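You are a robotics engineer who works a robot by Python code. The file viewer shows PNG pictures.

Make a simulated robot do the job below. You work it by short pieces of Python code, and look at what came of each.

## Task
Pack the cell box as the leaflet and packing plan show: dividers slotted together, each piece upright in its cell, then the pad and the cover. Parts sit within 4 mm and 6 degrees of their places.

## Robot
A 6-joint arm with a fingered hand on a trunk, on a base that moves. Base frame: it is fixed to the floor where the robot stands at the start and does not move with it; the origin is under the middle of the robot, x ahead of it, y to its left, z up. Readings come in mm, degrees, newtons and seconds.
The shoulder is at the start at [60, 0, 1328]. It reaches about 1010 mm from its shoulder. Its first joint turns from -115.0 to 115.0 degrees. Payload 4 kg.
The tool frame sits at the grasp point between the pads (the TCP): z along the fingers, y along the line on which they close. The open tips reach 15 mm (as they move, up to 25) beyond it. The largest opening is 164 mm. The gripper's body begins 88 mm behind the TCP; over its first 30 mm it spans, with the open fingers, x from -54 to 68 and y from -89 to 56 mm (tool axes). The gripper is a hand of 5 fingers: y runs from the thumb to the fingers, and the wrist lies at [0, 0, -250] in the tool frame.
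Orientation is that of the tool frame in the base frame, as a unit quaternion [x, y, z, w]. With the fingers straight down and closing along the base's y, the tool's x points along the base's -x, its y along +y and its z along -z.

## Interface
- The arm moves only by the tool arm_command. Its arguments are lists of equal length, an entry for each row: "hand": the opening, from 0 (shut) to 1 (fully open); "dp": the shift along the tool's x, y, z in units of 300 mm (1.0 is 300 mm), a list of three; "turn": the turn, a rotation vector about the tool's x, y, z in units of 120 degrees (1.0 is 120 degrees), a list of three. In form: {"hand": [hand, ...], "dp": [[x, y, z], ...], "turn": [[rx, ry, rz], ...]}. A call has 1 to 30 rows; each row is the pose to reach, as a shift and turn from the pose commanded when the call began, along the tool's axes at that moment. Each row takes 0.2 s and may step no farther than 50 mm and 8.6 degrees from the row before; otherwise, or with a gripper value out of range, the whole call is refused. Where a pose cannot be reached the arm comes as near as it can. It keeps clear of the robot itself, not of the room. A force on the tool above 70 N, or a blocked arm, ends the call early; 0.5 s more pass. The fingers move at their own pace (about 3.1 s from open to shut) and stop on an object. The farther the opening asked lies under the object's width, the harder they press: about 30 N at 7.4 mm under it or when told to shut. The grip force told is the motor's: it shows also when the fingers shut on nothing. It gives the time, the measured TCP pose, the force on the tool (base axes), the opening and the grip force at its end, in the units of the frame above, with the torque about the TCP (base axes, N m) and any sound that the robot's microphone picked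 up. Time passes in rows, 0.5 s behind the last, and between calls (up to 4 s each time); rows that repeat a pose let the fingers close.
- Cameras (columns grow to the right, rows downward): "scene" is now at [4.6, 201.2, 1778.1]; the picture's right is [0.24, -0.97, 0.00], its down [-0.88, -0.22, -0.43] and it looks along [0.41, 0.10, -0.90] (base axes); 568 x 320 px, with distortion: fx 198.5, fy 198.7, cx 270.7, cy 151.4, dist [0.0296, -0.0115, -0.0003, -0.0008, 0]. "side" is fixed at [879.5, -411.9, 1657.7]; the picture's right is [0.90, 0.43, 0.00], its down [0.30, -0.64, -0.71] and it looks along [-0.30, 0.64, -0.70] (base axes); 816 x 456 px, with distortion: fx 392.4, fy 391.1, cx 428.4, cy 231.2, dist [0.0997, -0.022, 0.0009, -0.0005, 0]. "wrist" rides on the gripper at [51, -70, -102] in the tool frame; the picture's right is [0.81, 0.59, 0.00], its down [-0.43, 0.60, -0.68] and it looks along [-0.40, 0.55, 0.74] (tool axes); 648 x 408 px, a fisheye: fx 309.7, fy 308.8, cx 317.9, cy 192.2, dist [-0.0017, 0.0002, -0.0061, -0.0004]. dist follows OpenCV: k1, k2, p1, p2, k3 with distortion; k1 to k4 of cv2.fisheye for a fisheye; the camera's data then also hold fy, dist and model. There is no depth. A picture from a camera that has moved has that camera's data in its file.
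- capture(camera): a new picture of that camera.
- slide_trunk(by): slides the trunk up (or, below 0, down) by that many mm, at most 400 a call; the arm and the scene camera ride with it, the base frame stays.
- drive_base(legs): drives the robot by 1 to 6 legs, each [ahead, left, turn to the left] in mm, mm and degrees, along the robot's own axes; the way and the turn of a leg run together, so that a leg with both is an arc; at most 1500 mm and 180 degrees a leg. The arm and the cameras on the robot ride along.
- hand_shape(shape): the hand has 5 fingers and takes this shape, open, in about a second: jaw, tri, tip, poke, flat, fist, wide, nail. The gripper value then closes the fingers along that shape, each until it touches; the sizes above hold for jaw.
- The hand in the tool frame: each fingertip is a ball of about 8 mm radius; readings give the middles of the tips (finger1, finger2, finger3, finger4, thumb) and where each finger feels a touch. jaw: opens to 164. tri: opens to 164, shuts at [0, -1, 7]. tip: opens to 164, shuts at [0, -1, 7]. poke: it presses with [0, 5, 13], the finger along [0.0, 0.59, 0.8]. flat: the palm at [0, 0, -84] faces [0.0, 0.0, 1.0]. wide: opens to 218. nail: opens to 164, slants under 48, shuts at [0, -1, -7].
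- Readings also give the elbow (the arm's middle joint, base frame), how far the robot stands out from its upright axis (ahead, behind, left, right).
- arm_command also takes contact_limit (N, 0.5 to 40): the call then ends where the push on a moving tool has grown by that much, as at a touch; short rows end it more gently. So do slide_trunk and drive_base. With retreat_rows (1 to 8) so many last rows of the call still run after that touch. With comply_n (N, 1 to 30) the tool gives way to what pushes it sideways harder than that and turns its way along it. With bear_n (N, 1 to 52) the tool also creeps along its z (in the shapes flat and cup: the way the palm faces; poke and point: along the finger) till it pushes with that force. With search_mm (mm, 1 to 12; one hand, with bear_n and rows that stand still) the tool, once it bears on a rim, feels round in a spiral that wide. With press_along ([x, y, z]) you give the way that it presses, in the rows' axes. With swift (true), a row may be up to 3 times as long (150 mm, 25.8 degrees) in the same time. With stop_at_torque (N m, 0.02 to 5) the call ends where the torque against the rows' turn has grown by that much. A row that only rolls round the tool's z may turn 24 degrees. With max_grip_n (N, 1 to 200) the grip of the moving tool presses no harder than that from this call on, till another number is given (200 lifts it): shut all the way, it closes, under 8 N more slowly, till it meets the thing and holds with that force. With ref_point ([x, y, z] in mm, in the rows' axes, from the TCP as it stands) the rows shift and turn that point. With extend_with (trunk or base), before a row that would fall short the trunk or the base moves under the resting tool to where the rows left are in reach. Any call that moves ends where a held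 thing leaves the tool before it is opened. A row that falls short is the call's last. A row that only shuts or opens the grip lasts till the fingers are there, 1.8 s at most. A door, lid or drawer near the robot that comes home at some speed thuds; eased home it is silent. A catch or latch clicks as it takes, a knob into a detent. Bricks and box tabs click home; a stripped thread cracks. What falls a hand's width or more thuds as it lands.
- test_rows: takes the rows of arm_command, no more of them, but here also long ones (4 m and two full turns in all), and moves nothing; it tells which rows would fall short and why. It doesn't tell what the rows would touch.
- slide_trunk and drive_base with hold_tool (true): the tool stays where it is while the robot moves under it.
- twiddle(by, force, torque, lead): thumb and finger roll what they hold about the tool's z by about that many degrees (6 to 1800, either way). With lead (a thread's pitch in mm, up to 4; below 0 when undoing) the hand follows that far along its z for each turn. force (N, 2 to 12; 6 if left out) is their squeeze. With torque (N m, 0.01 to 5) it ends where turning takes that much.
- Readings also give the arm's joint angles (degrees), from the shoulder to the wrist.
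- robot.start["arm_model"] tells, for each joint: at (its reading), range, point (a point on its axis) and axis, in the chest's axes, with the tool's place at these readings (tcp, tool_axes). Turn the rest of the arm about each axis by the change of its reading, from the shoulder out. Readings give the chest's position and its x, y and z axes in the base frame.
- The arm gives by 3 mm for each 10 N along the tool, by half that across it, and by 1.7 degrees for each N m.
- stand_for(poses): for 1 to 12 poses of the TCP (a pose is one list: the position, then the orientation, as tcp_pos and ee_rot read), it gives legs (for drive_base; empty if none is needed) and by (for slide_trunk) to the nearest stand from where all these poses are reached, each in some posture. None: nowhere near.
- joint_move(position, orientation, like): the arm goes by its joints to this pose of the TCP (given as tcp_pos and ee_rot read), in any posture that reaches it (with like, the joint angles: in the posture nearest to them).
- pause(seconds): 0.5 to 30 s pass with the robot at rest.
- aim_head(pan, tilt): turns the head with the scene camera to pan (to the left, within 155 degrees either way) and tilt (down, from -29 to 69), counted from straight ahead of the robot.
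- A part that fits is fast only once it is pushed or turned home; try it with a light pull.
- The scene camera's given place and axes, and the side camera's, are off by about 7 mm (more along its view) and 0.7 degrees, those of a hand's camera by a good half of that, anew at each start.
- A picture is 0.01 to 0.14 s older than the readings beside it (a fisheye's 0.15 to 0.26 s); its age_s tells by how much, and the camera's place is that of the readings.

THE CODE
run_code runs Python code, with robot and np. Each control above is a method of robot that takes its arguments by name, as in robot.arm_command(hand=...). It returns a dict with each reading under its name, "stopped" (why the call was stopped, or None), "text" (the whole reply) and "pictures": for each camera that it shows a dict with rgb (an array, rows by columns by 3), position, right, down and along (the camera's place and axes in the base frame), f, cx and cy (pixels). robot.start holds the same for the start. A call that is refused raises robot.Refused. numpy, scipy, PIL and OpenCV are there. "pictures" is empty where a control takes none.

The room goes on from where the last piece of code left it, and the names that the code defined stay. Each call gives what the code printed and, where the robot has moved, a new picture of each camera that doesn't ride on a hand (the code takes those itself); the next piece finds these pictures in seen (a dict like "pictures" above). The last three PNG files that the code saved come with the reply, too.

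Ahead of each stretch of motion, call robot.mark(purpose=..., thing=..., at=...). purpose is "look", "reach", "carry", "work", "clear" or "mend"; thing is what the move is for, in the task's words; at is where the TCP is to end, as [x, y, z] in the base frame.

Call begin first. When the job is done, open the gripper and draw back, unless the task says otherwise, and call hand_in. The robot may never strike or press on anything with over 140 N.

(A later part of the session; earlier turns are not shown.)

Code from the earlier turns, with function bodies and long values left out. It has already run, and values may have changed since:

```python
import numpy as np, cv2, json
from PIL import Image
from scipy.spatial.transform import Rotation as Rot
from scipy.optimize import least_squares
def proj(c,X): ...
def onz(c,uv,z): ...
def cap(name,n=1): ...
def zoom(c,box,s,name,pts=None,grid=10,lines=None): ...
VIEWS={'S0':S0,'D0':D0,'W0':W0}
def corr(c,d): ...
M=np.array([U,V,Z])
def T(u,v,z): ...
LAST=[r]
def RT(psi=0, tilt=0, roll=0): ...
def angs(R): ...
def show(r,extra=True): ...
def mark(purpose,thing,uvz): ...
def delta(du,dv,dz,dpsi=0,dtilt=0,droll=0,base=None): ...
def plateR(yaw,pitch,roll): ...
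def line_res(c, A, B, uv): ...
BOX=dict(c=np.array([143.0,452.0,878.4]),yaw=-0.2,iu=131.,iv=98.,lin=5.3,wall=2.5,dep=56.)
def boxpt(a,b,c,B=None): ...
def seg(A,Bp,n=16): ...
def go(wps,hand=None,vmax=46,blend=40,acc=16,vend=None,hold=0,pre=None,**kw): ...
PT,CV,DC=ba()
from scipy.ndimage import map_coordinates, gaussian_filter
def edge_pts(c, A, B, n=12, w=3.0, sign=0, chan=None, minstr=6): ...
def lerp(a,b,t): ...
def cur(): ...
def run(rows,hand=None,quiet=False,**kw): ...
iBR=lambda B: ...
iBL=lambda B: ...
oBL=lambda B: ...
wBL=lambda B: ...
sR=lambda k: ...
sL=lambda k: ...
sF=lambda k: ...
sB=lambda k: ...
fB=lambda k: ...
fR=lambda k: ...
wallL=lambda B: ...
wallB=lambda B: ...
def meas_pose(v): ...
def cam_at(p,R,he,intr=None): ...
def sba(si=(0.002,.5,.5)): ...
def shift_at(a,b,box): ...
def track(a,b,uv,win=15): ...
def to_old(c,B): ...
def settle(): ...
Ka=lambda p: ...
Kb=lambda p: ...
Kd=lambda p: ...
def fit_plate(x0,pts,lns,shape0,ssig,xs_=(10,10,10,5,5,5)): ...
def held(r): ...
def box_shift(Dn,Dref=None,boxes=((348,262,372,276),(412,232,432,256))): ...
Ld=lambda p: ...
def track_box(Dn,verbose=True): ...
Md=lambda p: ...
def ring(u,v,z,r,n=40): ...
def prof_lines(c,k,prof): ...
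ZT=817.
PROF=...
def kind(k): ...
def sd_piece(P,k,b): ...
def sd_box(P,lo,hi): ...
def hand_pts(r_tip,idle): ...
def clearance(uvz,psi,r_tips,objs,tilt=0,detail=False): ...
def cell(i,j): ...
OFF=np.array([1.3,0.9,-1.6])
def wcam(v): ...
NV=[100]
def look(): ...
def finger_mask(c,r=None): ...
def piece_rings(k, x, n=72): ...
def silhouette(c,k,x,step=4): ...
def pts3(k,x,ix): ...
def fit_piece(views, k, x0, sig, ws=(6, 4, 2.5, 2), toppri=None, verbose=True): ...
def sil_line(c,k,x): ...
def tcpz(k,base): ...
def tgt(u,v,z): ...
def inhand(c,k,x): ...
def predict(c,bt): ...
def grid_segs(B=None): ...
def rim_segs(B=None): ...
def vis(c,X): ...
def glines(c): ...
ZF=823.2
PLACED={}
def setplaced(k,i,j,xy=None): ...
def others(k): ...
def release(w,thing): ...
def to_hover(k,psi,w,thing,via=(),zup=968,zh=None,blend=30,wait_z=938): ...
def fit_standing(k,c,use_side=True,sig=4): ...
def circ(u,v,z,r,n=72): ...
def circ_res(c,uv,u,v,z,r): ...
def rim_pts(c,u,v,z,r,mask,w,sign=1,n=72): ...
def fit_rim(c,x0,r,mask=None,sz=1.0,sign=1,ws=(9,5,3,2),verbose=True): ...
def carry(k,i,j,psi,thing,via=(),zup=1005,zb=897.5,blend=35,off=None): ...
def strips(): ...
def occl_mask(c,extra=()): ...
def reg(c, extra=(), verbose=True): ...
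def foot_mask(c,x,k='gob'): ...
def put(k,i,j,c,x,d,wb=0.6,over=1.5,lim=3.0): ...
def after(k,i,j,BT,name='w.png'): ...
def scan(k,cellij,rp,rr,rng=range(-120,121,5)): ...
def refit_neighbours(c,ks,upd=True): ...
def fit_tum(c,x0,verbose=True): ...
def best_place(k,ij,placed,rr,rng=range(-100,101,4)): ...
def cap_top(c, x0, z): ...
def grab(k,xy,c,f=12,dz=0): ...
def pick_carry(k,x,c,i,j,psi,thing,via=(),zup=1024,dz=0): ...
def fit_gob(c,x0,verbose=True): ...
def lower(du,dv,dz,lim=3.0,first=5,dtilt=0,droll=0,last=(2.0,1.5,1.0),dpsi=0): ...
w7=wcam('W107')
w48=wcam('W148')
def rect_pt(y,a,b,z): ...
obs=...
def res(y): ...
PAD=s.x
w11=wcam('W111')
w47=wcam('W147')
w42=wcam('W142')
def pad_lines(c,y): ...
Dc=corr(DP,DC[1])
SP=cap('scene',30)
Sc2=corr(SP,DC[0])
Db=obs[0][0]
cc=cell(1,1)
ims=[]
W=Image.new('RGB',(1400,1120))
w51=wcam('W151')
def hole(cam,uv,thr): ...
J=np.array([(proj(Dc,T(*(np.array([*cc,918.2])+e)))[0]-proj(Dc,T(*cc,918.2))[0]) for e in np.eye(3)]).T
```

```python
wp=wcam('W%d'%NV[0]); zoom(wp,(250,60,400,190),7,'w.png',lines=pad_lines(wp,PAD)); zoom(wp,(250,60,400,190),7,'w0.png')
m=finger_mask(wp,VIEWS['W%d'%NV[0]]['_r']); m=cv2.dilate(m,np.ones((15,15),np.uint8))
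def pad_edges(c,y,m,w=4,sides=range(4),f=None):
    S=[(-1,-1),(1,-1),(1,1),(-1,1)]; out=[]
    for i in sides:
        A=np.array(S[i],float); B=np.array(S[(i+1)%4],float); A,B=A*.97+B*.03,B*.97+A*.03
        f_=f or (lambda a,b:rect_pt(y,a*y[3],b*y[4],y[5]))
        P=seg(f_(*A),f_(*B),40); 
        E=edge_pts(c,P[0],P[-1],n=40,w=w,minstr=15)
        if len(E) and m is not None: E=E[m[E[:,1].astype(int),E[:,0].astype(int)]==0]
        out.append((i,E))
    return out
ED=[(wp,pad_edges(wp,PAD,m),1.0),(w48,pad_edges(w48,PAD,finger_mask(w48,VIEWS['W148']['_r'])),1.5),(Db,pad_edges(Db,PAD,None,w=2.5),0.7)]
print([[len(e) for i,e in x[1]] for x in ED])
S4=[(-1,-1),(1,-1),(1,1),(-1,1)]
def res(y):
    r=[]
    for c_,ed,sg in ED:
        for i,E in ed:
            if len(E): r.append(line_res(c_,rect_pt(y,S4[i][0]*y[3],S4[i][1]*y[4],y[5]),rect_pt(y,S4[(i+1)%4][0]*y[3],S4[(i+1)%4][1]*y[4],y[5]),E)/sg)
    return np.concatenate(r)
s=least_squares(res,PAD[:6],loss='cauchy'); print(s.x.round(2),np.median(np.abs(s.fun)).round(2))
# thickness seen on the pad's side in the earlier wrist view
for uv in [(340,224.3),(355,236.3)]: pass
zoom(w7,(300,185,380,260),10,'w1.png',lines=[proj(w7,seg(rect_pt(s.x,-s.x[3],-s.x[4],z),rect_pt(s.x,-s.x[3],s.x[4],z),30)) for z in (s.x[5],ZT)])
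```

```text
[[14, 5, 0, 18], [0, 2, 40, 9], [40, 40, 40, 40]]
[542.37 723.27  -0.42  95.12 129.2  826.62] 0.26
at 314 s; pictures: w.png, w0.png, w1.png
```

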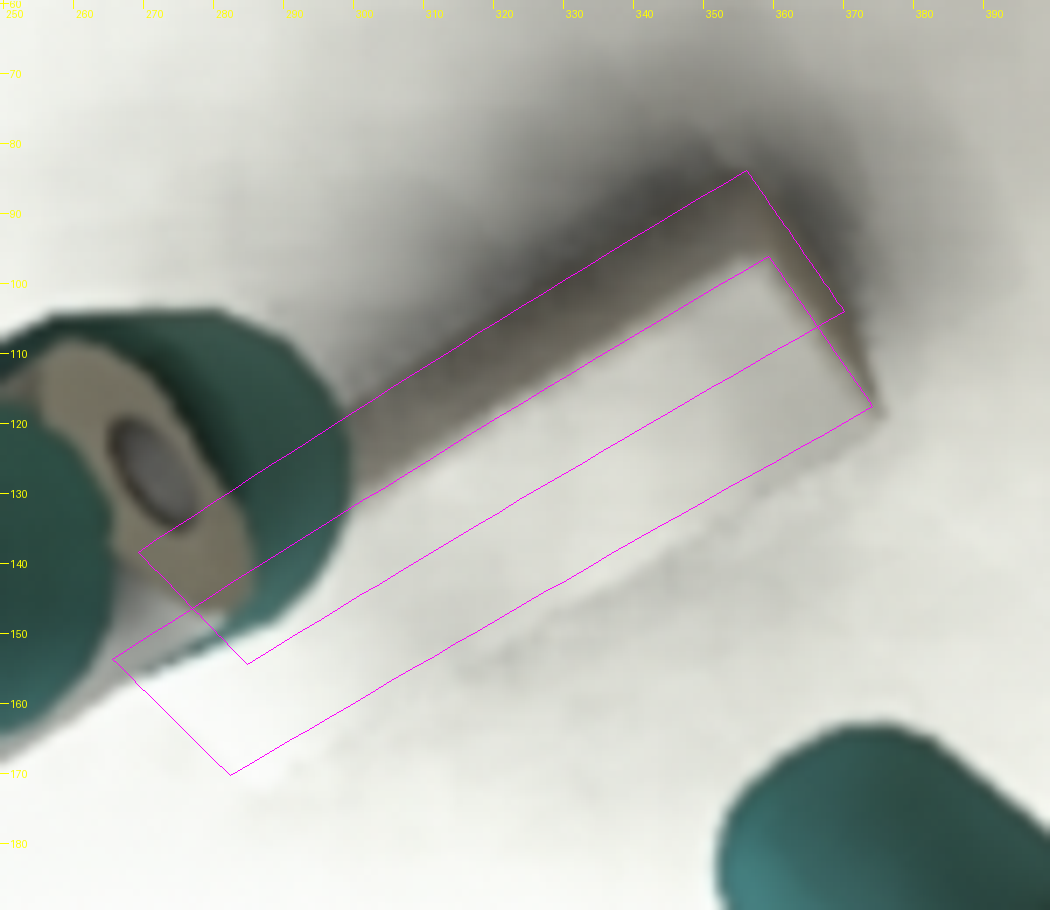

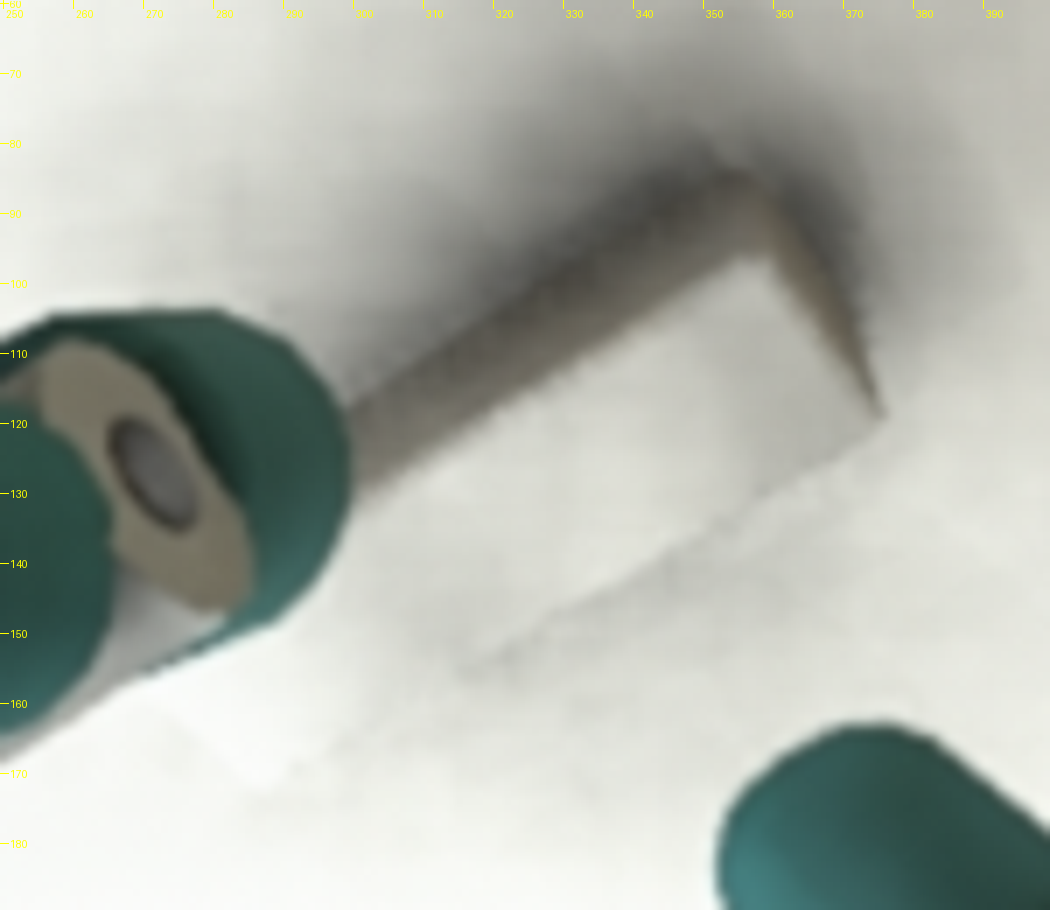

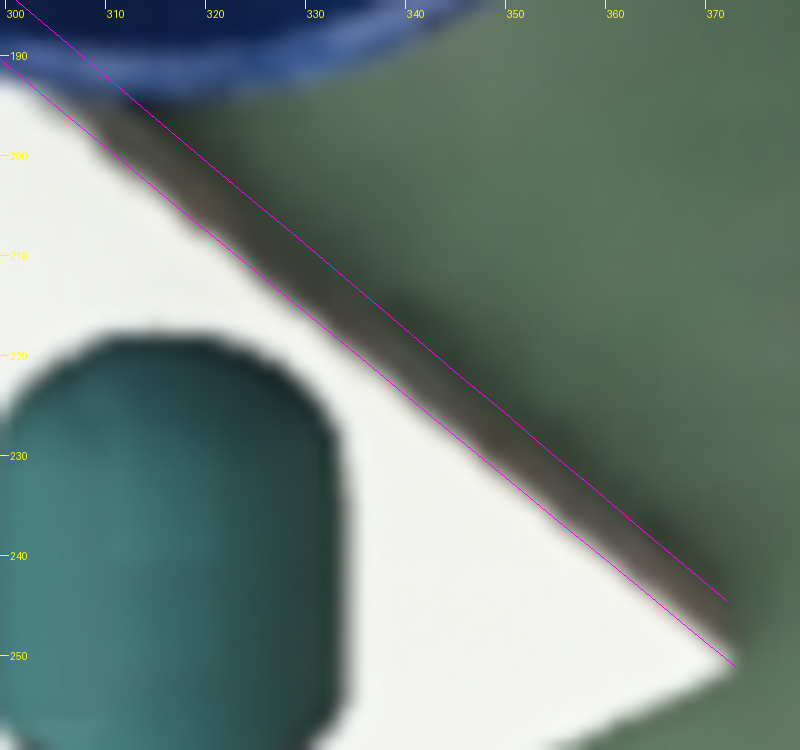

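```python
PAD[:6]=s.x; PAD[6]=8; PAD[8]=PAD[5]+16
P=M@wp['tcp'][0]; dm=0.6*(M@(wp['tcp'][0]-T(*OFF)-cur()[0]))
w=delta(543.2-P[0]+dm[0],723.2-P[1]+dm[1],843-P[2]+dm[2])
rows=[lerp(cur(),w,t) for t in (0.14,0.28,0.42,0.56,0.7,0.82,0.9,0.96,1)]
r=run(rows,contact_limit=3)
r=run([cur()],[0.0],max_grip_n=14)
c=look(); show(LAST[0]); print(M@c['tcp'][0])
zoom(c,(0,0,648,408),2,'w.png',lines=pad_lines(c,PAD))
```

```text
t 316.5 uvz [541.2 723.2 846.3] psi,tilt,roll [-90.39  -0.11   0.05] F [ 0.1 -0.1  0.4] Tq [ 0.03 -0.   -0.01] w 35.5 g 0.1 stop stopped in row 9: the force on the tool changed by as much as was asked; the commanded pose now lies on the row's line, as far along as the tool got
    fingertips: [[113.2, -36.5, -11.7], [15.2, 21.1, 7.0], [-14.9, 21.7, 7.7], [-113.3, -36.2, -11.5], [0.3, -26.6, 5.6]]
    touch: [-, [16.2, 18.8, 15.7], -, -, -]
    joint angles: [24.6, 74.0, 0.0, 67.2, 0.0, 39.0, 66.4]
    joints allow a turn about the tool's z of: [100.0, -240.0]
    stopped in row 9: the force on the tool changed by as much as was asked; the commanded pose now lies on the row's line, as far along as the tool got
    est [541.5 722.9 846.3] [-90.45  -0.08   0.03]
t 318.2 uvz [541.2 723.1 845.9] psi,tilt,roll [-90.39  -0.21   0.09] F [-0.2 -0.9 -0.7] Tq [ 0.02 -0.04 -0.02] w 17.8 g 14.1 stop None
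    mean force: [0.19, -0.39, 1.12]
    fingertips: [[102.1, -32.7, -2.5], [8.5, 12.9, 6.1], [-9.3, 13.2, 6.3], [-102.1, -32.5, -1.8], [0.8, -15.4, 6.3]]
    touch: [-, [8.5, 7.9, 5.5], [-8.2, 7.5, 7.4], -, [0.2, -9.5, 5.7]]
    joint angles: [24.7, 74.0, 0.0, 67.2, 0.1, 39.0, 66.3]
    joints allow a turn about the tool's z of: [100.0, -240.0]
    est [541.4 723.  846.2] [-90.43  -0.12   0.05]
t 318.7 uvz [541.3 723.2 846.1] psi,tilt,roll [-90.39  -0.21   0.09] F [ 0.9  0.5 -0.8] Tq [-0.   -0.01 -0.03] w 17.8 g 13.9 stop None
    mean force: [0.14, 0.09, -0.27]
    fingertips: [[99.7, -32.3, 0.0], [8.5, 12.9, 6.1], [-9.3, 13.2, 6.3], [-100.9, -33.1, -1.2], [0.1, -16.0, 5.5]]
    touch: [-, [8.9, 8.1, 7.5], [-8.3, 8.5, 6.1], -, [0.3, -9.8, 5.5]]
    joint angles: [24.7, 74.0, 0.0, 67.2, 0.1, 39.0, 66.4]
[542.39104566 724.44796937 844.56663779]
at 319 s; pictures: scene, side, w.png
```

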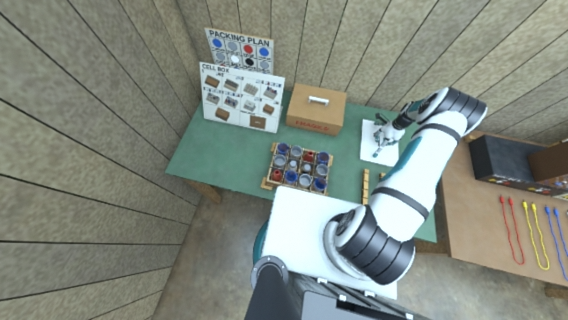

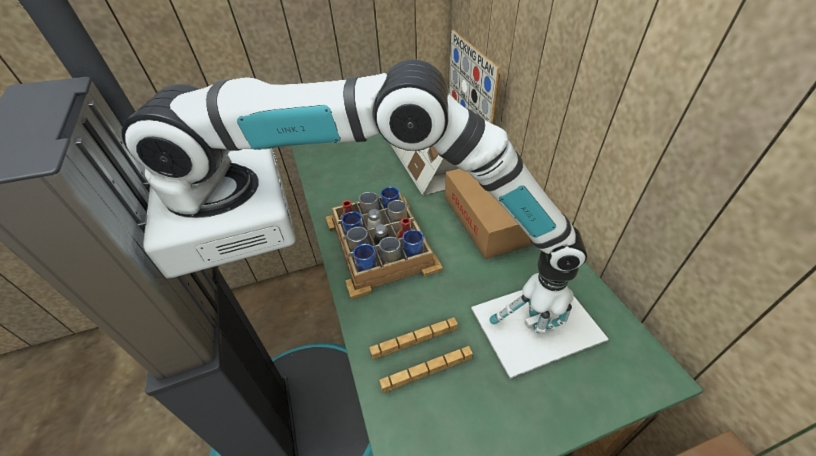

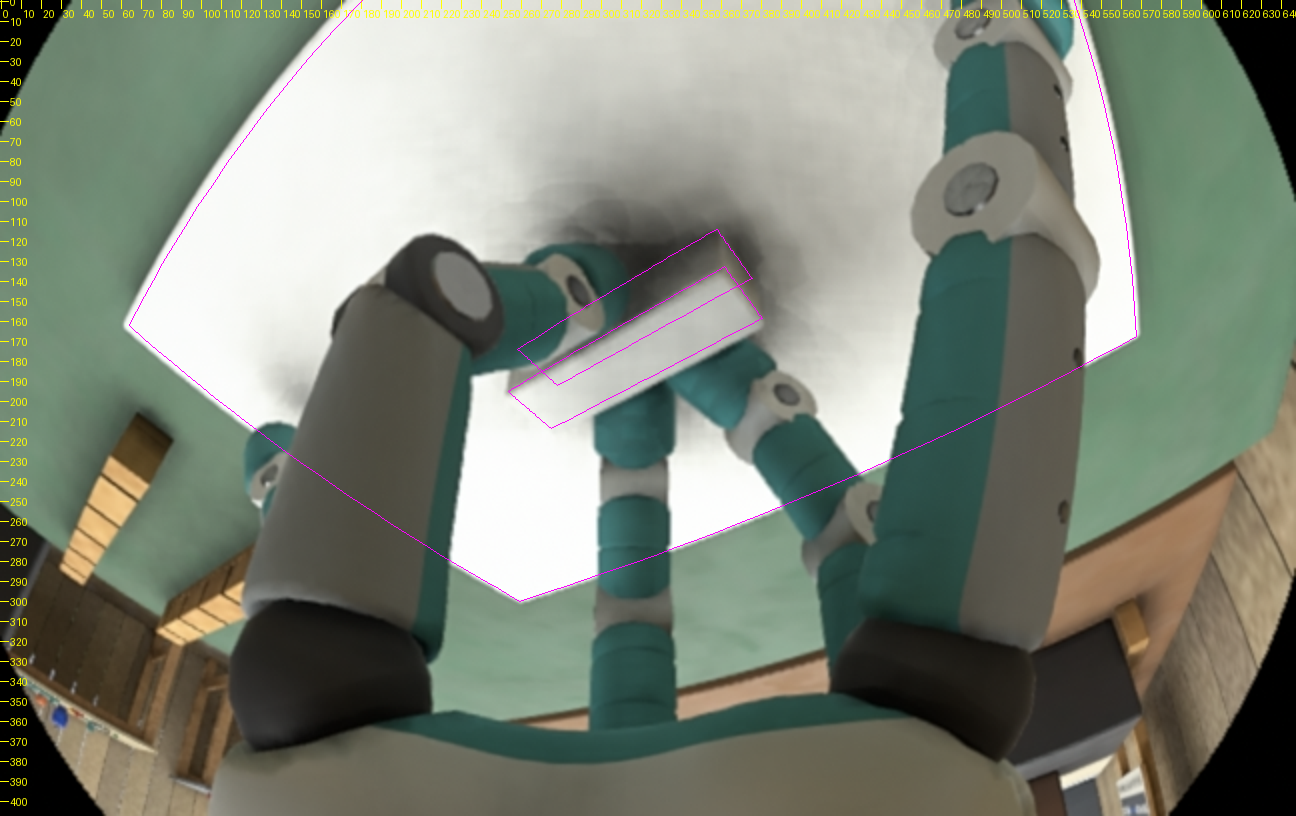

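```python
HU,HV=95.0,129.0
def body_pt(X,a,b,h=0):  # X=(centre base xyz, R)
    return X[0]+X[1]@np.array([a,b,h])
def fit_rect(views,X0,hu,hv,sp=6,sr=4,ws=(8,4,2),verbose=True,minstr=12):
    d=np.zeros(6); mk=lambda d:(X0[0]+T(*d[:3]),Rot.from_rotvec(np.radians(T(*d[3:]))).as_matrix()@X0[1])
    for w in ws:
        X=mk(d); ED=[]
        for c_,m_,sg,wn in views:
            for i in range(4):
                A=np.array(S4[i],float); B=np.array(S4[(i+1)%4],float); A,B=A*.97+B*.03,B*.97+A*.03
                P=seg(body_pt(X,A[0]*hu,A[1]*hv),body_pt(X,B[0]*hu,B[1]*hv),40); P=P[vis(c_,P)]
                if len(P)<3: continue
                E=edge_pts(c_,P[0],P[-1],n=len(P),w=max(1.3,w*wn),minstr=minstr)
                if len(E) and m_ is not None: E=E[m_[E[:,1].astype(int),E[:,0].astype(int)]==0]
                if len(E): ED.append((c_,i,E,sg))
        def res(d):
            X=mk(d); r=[line_res(c_,body_pt(X,S4[i][0]*hu,S4[i][1]*hv),body_pt(X,S4[(i+1)%4][0]*hu,S4[(i+1)%4][1]*hv),E)/sg for c_,i,E,sg in ED]
            r=np.concatenate(r); return np.r_[np.sign(r)*np.sqrt(np.log1p(r*r)),d/np.array([sp]*3+[sr]*3)]
        s=least_squares(res,d); d=s.x
    X=mk(d)
    if verbose: print('centre',(M@X[0]).round(1),'axes',rect_angles(X),'n',[(e[1],len(e[2])) for e in ED],'med',np.median(np.abs(s.fun)).round(2),'sd',np.sqrt(np.diag(np.linalg.inv(s.jac.T@s.jac))).round(2))
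    return X
def rect_angles(X):
    R=M@X[1]; return 'yaw %.2f, rise along u %.2f, along v %.2f'%(np.degrees(np.arctan2(R[1,0],R[0,0])),-np.degrees(R[0,2]),-np.degrees(R[1,2]))
def rect_lines(c,X,hu,hv,h=0):
    L=[]
    for i in range(4):
        P=seg(body_pt(X,S4[i][0]*hu,S4[i][1]*hv,h),body_pt(X,S4[(i+1)%4][0]*hu,S4[(i+1)%4][1]*hv,h),30); P=P[vis(c,P)]
        if len(P)>1: L.append(proj(c,P))
    return L
Rz=lambda a:Rot.from_euler('z',a,degrees=True).as_matrix()
fm=lambda c:cv2.dilate(finger_mask(c),np.ones((9,9),np.uint8))
X=fit_rect([(c,fm(c),0.6,1)],(T(PAD[0],PAD[1],828.5),M.T@Rz(PAD[2])),HU,HV)
p,R=c['tcp']; PH=(R.T@(X[0]-p),R.T@X[1]); print(PH[0].round(1))
bc=BOX['c']; mark('carry','pad',tgt(bc[0],bc[1],945)); p0=M@cur()[0]
psi=BOX['yaw']+angs(R)[0]+90-np.degrees(np.arctan2((M@X[1])[1,0],(M@X[1])[0,0])); o=M@(RT(psi)@PH[0]); print(psi,o)
r=go([((p0[0],p0[1],978),cur()[1]),(tgt(bc[0]-o[0],bc[1]-o[1],976),RT(psi)),(tgt(bc[0]-o[0],bc[1]-o[1],959),RT(psi))],hand=0.0,blend=45,vmax=40,acc=12)
c=look(); show(LAST[0]); p,R=c['tcp']; X0=(p+R@PH[0],R@PH[1]); print((M@X0[0]).round(1),rect_angles(X0))
X=fit_rect([(c,fm(c),0.6,1)],X0,HU,HV)
D=cap('side',12); Dc=corr(D,DC[1])
zoom(c,(0,0,648,408),2,'w.png',lines=rect_lines(c,X,HU,HV)); zoom(Dc,(300,150,470,310),7,'s.png',lines=rect_lines(Dc,X,HU,HV))
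```

```text
centre [540.3 724.9 828.2] axes yaw -0.32, rise along u -0.20, along v -0.58 n [(0, 15), (1, 7), (2, 17), (3, 20)] med 0.14 sd [0.14 0.69 0.38 0.33 0.12 0.1 ]
[ 0.5 -2.1 16.4]
-0.2894915682245592 [ -0.53060791  -2.11036468 -16.41331341]
t 323.6 uvz [143.6 454.  961.1] psi,tilt,roll [-0.5   0.06  0.15] F [0.1 0.4 0. ] Tq [ 0.01 -0.01  0.04] w 17.9 g 14.0 stop None
    fingertips: [[88.7, -28.7, 4.9], [8.5, 12.9, 6.1], [-9.3, 13.2, 6.3], [-99.3, -32.0, 0.4], [0.1, -16.0, 5.5]]
    touch: [-, [8.8, 6.6, 5.9], [-9.2, 6.7, 5.0], -, [0.0, -11.7, 6.4]]
    joint angles: [-23.4, 33.2, 0.0, 136.1, 0.9, 10.6, 23.6]
    joints allow a turn about the tool's z of: [150.0, -200.0]
    est [144.3 453.7 960.8] [-0.35  0.02  0.04]
t 324.1 uvz [143.6 453.9 961.2] psi,tilt,roll [-0.5   0.06  0.15] F [-0.3 -0.3  0. ] Tq [ 0.01 -0.   -0.01] w 17.9 g 14.6 stop None
    mean force: [0.12, -0.25, -0.04]
    fingertips: [[88.7, -28.7, 4.9], [8.5, 12.9, 6.1], [-9.3, 13.2, 6.3], [-99.3, -32.0, 0.4], [0.1, -16.0, 5.5]]
    touch: [-, [9.0, 7.3, 5.9], [-8.2, 7.0, 6.4], -, [0.3, -10.7, 6.4]]
    joint angles: [-23.4, 33.2, 0.0, 136.1, 0.9, 10.6, 23.6]
[144.6 452.8 942.4] yaw 89.63, rise along u 0.23, along v -0.26
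centre [145.4 452.4 943.2] axes yaw 89.77, rise along u -0.48, along v 0.14 n [(0, 15), (1, 9), (2, 19), (3, 20)] med 0.15 sd [0.27 0.14 0.13 0.11 0.13 0.09]
at 324 s; pictures: scene, side, w.png, s.png
```

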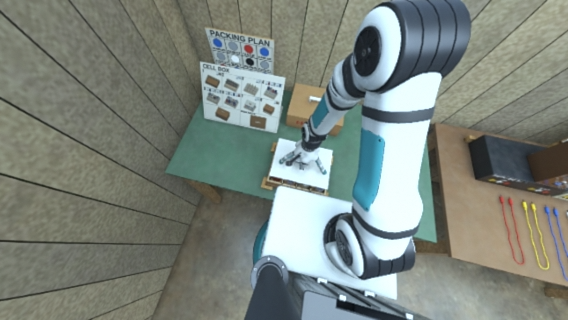

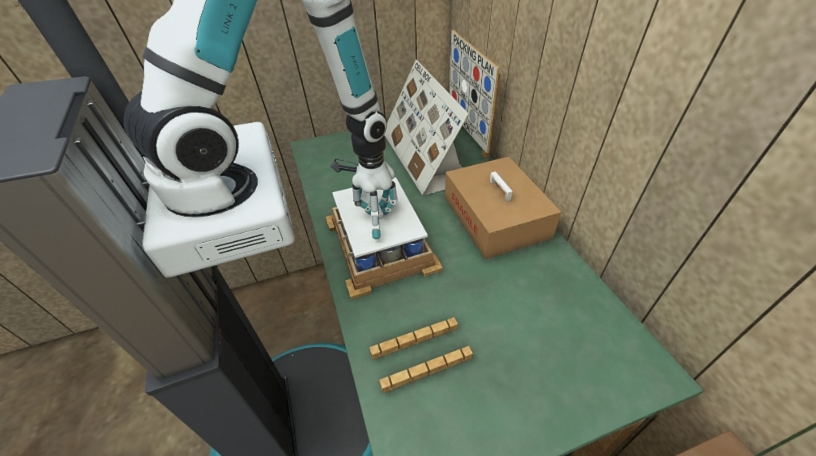

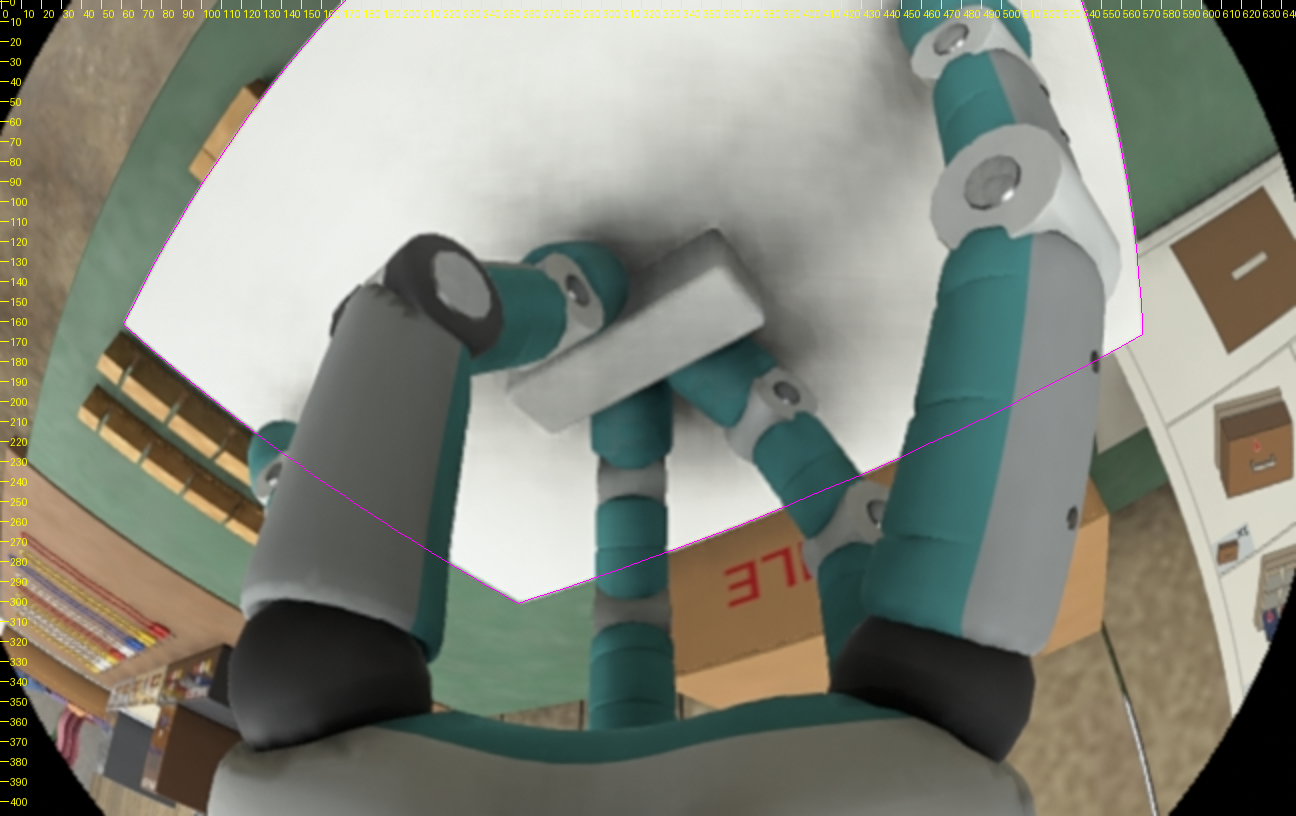

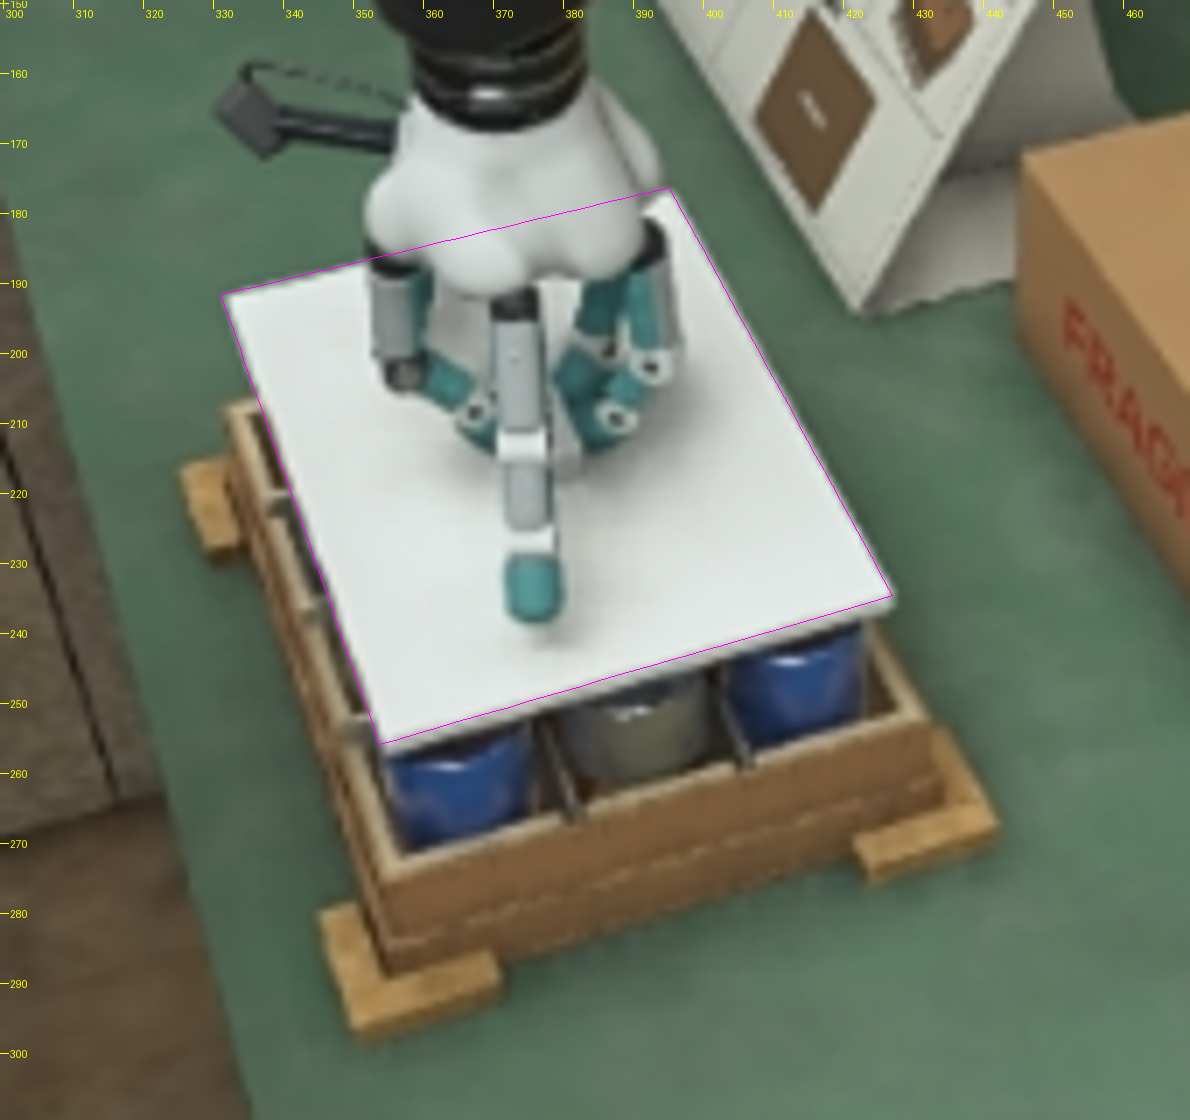

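```python
hm=np.zeros((456,816),np.uint8); hm[140:192,349:394]=1
Xs=fit_rect([(Dc,hm,0.3,0.3)],X,HU,HV,sp=3,sr=0.5)
Xj=fit_rect([(c,fm(c),0.8,0.5),(Dc,hm,0.3,0.3)],X,HU,HV)
e=BOX['c'][:2]+[-0.4,0]-(M@Xj[0])[:2]; dm=0.6*(M@(c['tcp'][0]-T(*OFF)-cur()[0])); print(e,dm)
w=delta(e[0]+dm[0],e[1]+dm[1],-17.5)
r=run([lerp(cur(),w,t) for t in (0.25,0.5,0.66,0.78,0.87,0.94,1)],contact_limit=2.5)
c=look(); show(LAST[0]); p,R=c['tcp']; X=fit_rect([(c,fm(c),0.6,1)],(p+R@PH[0],R@PH[1]),HU,HV)
D=cap('side',12); Dc=corr(D,DC[1]); hm[140:196,349:396]=1; Xs=fit_rect([(Dc,hm,0.3,0.3)],X,HU,HV,sp=3,sr=0.5)
zoom(Dc,(300,150,470,310),7,'s.png',lines=rect_lines(Dc,(T(BOX['c'][0],BOX['c'][1],928),M.T@Rz(90+BOX['yaw'])),HU,HV))
```

```text
centre [148.9 453.5 942.5] axes yaw 89.88, rise along u -1.19, along v -0.11 n [(0, 40), (1, 40), (2, 10), (3, 40)] med 0.29 sd [0.89 0.19 0.79 0.18 0.13 0.08]
centre [148.7 452.9 944.5] axes yaw 89.99, rise along u -2.22, along v -0.28 n [(0, 14), (1, 3), (2, 18), (3, 15), (0, 40), (1, 40), (3, 40)] med 0.34 sd [0.15 0.1  0.17 0.12 0.07 0.08]
[-3.63506482 -0.49513361] [-0.29510989  0.20230444 -0.18493038]
t 326.4 uvz [141.2 454.3 944.3] psi,tilt,roll [-0.49  0.04 -0.11] F [0.2 0.6 0.4] Tq [ 0.08 -0.03 -0.02] w 17.2 g 13.7 stop stopped in row 7: the force on the tool changed by as much as was asked; the commanded pose now lies on the row's line, as far along as the tool got
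    fingertips: [[88.7, -28.7, 4.9], [7.6, 11.3, 4.8], [-7.1, 10.3, 5.2], [-99.3, -32.0, 0.4], [-0.3, -13.2, 5.3]]
    touch: [-, [8.0, 7.5, 12.0], [-6.6, 8.3, 11.9], -, [0.2, -10.8, 4.9]]
    joint angles: [-23.9, 36.2, 0.0, 135.2, 0.7, 8.4, 24.2]
    joints allow a turn about the tool's z of: [150.0, -200.0]
    stopped in row 7: the force on the tool changed by as much as was asked; the commanded pose now lies on the row's line, as far along as the tool got
    est [140.9 453.7 944.4] [-0.39  0.03 -0.  ]
t 326.9 uvz [141.2 454.3 944.4] psi,tilt,roll [-0.49  0.04 -0.11] F [0.5 0.8 0.1] Tq [ 0.08  0.02 -0.06] w 17.2 g 13.8 stop None
    mean force: [0.07, -0.08, 0.49]
    fingertips: [[88.7, -28.7, 4.9], [7.6, 11.3, 4.8], [-7.1, 10.3, 5.2], [-99.3, -32.0, 0.4], [-0.3, -13.2, 5.3]]
    touch: [-, [8.6, 7.8, 11.2], [-8.1, 7.0, 11.6], -, [0.0, -12.0, 4.6]]
    joint angles: [-23.9, 36.2, 0.0, 135.2, 0.7, 8.3, 24.2]
centre [142.4 451.1 927.8] axes yaw 89.54, rise along u 0.11, along v -0.29 n [(0, 14), (1, 9), (2, 23), (3, 20)] med 0.17 sd [0.28 0.13 0.13 0.11 0.13 0.09]
centre [146.2 452.4 926.9] axes yaw 89.71, rise along u -0.58, along v -0.92 n [(0, 40), (1, 40), (2, 10), (3, 40)] med 0.3 sd [0.93 0.19 0.83 0.2  0.14 0.08]
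at 327 s; pictures: scene, side, s.png
```

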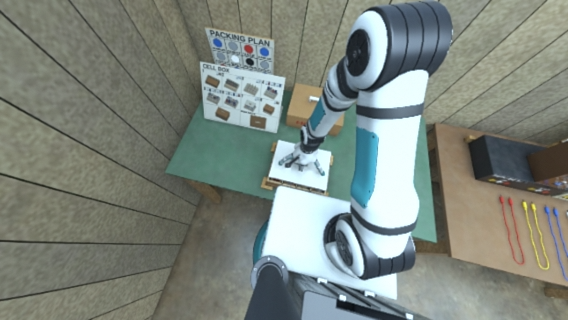

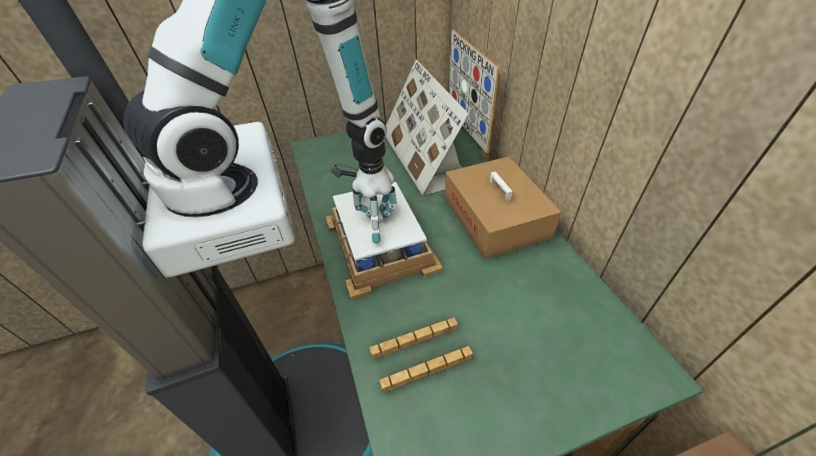

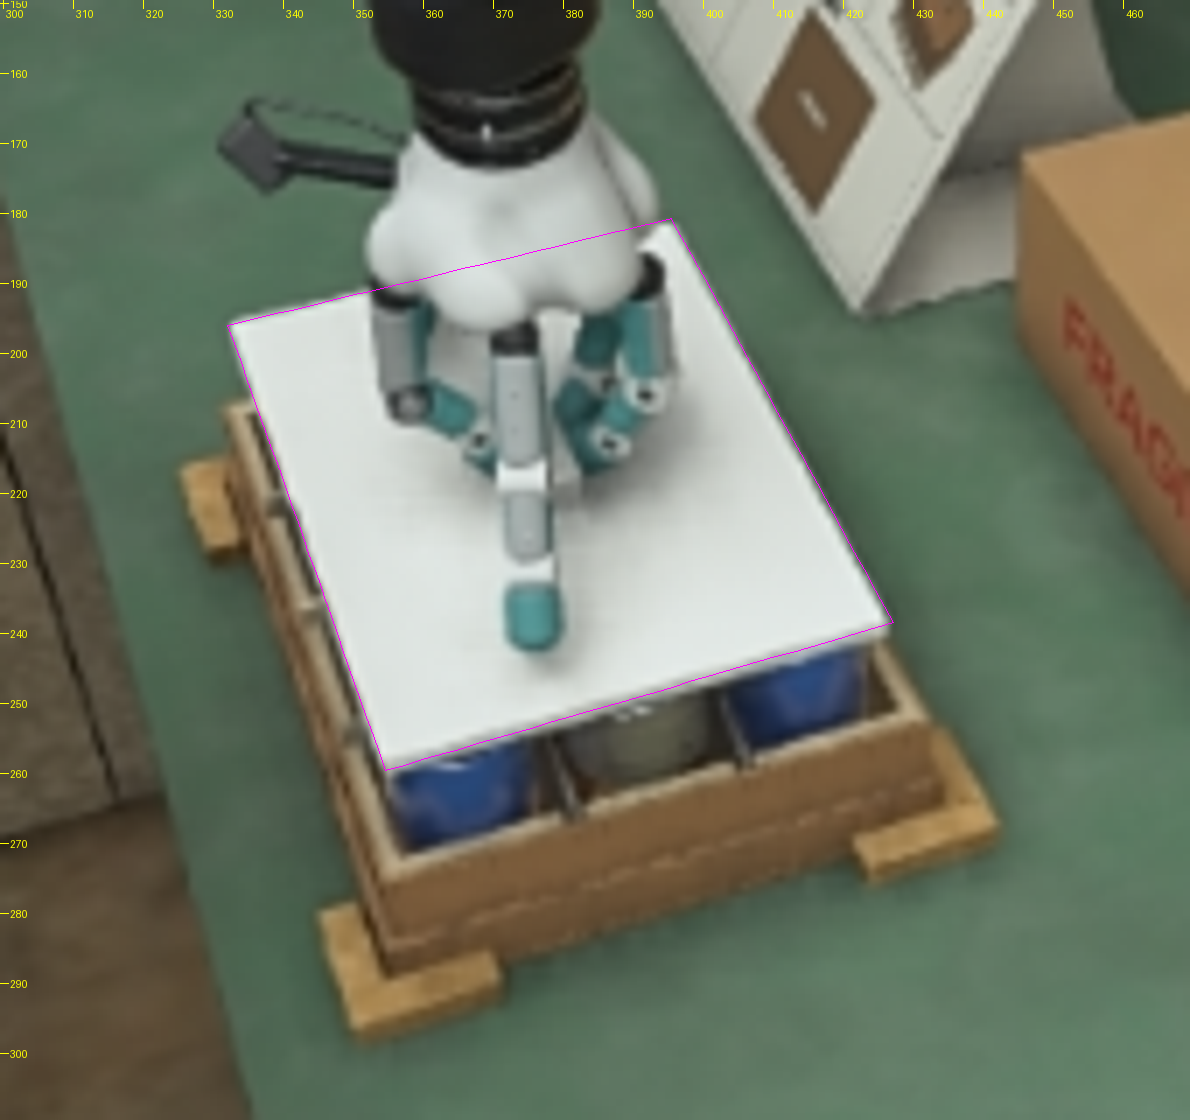

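```python
Sn=cap('scene',20); Sc3=corr(Sn,DC[0]); Sc3['cx']-=0.5; Sc3['cy']-=0.35
Xi=(T(BOX['c'][0],BOX['c'][1],927.8),M.T@Rz(90+BOX['yaw']))
zoom(Sc3,(255,130,345,200),13,'s.png',lines=rect_lines(Sc3,Xi,HU,HV)+[proj(Sc3,seg(*l,4)) for l in rim_segs()])
for nm,cam,w in (('scene',Sc3,1.6),('side',Dc,1.2)):
    for en,A,B,n in [('left',(-HV,-85),(-HV,85),0),('right',(HV,-85),(HV,85),0),('front',(-120,-HU),(120,-HU),1),('back',(-120,HU),(120,HU),1)]:
        E=edge_pts(cam,boxpt(*A,927.8-879.5),boxpt(*B,927.8-879.5),n=40,w=w,minstr=14)
        if len(E): P=(onz(cam,E,927.8)-boxpt(*A,0))@plateR(BOX['yaw'],0,0); print(nm,en,len(E),np.percentile(P[:,n],[25,50,75]).round(1))
```

```text
scene left 40 [-1.8 -1.8 -1.4]
scene right 40 [-3.5 -2.7 -2.5]
scene front 40 [-0.4 -0.4  0. ]
scene back 26 [0.2 0.6 1.1]
side left 13 [-1.3 -1.3 -0.9]
side right 27 [0.7 2.  2.8]
side front 40 [-0.3 -0.   0.3]
side back 40 [-1.  -0.9 -0.7]
at 327 s; pictures: s.png
```

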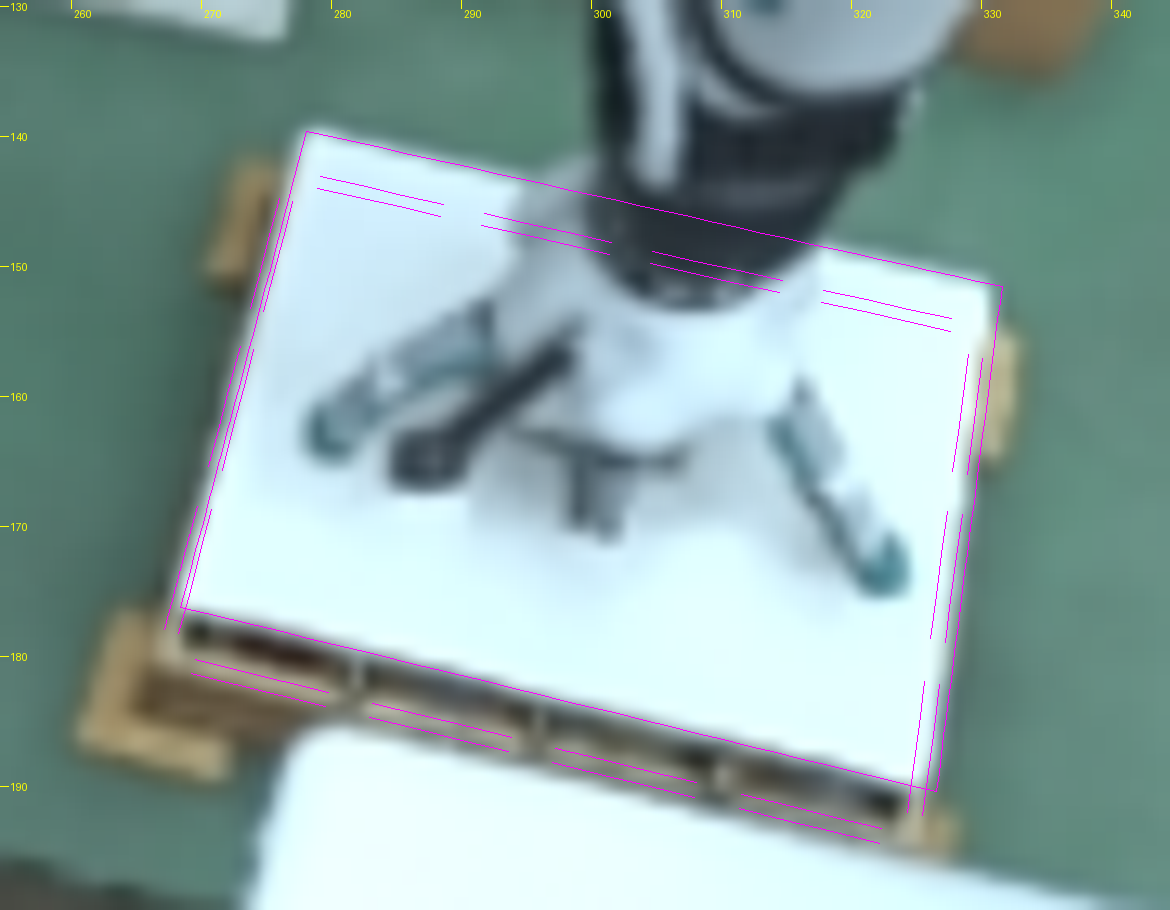

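```python
r=run([delta(0.6,0.1,1.0),delta(2.2,0.5,1.0),delta(2.3,0.5,-0.2)])
c=look(); show(LAST[0]); p,R=c['tcp']; X=fit_rect([(c,fm(c),0.6,1)],(p+R@PH[0],R@PH[1]),HU,HV)
# cover: u,v,yaw,half u,half v,top z, bar half u, bar half v, bar top z, bar thickness
obsC=[(Db,'T',-1,-1,(445,171)),(Db,'T',-1,1,(507.5,155.8)),(Db,'T',1,1,(560.7,211.3)),(Db,'T',1,-1,(488.3,232.3)),(Db,'B',1,-1,(484.8,258.5)),(Db,'B',1,1,(552.8,237.5)),
 (Db,'H',-1,-1,(490,171.5)),(Db,'H',-1,1,(494.7,170.3)),(Db,'H',1,1,(511.7,190)),(Db,'H',1,-1,(506,192.0)),
 (w11,'B',1,-1,(221.8,234.8)),(w11,'B',-1,-1,(463.5,94.5)),(w47,'B',-1,-1,(354.7,251.3)),(w47,'T',-1,-1,(360.5,317)),
 (w42,'T',-1,-1,(638,261.5)),(w42,'T',-1,1,(628.7,303)),(w42,'H',-1,-1,(587,341.5)),(w42,'H',1,-1,(525.5,371)),(w42,'h',-1,-1,(584.5,336.5)),(w42,'h',1,-1,(524,365.5)),(w48,'T',1,1,(335.5,278))]
def cpt(y,t,a,b): return rect_pt(y,a*y[3],b*y[4],y[5] if t=='T' else ZT) if t in 'TB' else rect_pt(y,a*y[6],b*y[7],y[8]-(y[9] if t=='h' else 0))
s=least_squares(lambda y:np.concatenate([proj(c_,cpt(y,t,a,b))[0]-uv for c_,t,a,b,uv in obsC]),[169.5,817,0,143,109.5,923.5,45,7,957,8],loss='soft_l1'); COV=s.x; print(COV.round(1)); print(s.fun.reshape(-1,2).round(1).T)
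def box_outer(c):
    L=[]
    for hu,hv,z in ((138.8,105.3,0),(138.8,105.3,-34.5),(143,109.5,-34.5),(143,109.5,-62.5)):
        for i in range(4):
            P=seg(boxpt(S4[i][0]*hu,S4[i][1]*hv,z),boxpt(S4[(i+1)%4][0]*hu,S4[(i+1)%4][1]*hv,z),30); P=P[vis(c,P)]
            if len(P)>1: L.append(proj(c,P))
    return L
w35=wcam('W135'); zoom(w35,(170,130,440,270),5,'w.png',lines=box_outer(w35)); zoom(w35,(170,130,440,270),5,'w0.png')
w50=wcam('W150'); zoom(w51,(200,0,440,130),5,'w1.png',lines=box_outer(w51))
```

```text
t 327.6 uvz [141.9 454.5 944. ] psi,tilt,roll [-0.49  0.04 -0.11] F [-0.4 -0.9  2.1] Tq [ 0.06 -0.01  0.05] w 17.1 g 13.8 stop None
    fingertips: [[88.7, -28.7, 4.9], [7.6, 11.3, 4.8], [-7.1, 10.3, 5.2], [-99.3, -32.0, 0.4], [-0.3, -13.2, 5.3]]
    touch: [-, [7.6, 6.7, 11.2], [-8.3, 7.1, 11.4], -, [-0.2, -11.0, 5.0]]
    joint angles: [-23.4, 36.4, 0.0, 135.2, 0.9, 8.3, 23.6]
    joints allow a turn about the tool's z of: [150.0, -200.0]
    est [143.2 454.2 944.2] [-0.39  0.03 -0.  ]
t 328.1 uvz [141.9 454.5 944. ] psi,tilt,roll [-0.49  0.04 -0.11] F [-1.1 -0.6  2.8] Tq [ 0.05 -0.02  0.02] w 17.2 g 13.4 stop None
    mean force: [-0.64, 0.04, 2.29]
    fingertips: [[88.7, -28.7, 4.9], [7.6, 11.3, 4.8], [-7.1, 10.3, 5.2], [-99.3, -32.0, 0.4], [-0.3, -13.2, 5.3]]
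    touch: [-, [8.0, 7.2, 12.0], [-7.8, 6.7, 12.1], -, [-0.3, -12.3, 6.0]]
    joint angles: [-23.4, 36.4, 0.0, 135.2, 0.9, 8.2, 23.6]
centre [144.  452.3 927.5] axes yaw 90.03, rise along u 0.07, along v 0.02 n [(0, 14), (1, 8), (2, 23), (3, 20)] med 0.14 sd [0.28 0.14 0.13 0.12 0.13 0.09]
[168.  817.3  -0.1 144.3 110.5 924.   49.1   7.9 957.2   8.6]
[[ 0.   0.5  0.6  0.7  0.3 -0.2  0.3  0.4  0.4  1.1  1.4 -0.1  0.9  0.7
  -0.  -0.9 -1.1 -0.4 -0.4 -0.2  0.7]
 [-0.1 -0.7 -0.4  0.2  0.5  0.3  0.3  0.3  0.2 -0.4 -0.5 -0.6 -0.5 -0.1
   0.1  0.   0.   0.4 -0.4  0.6 -0.3]]
at 328 s; pictures: scene, side, w.png, w0.png, w1.png
```

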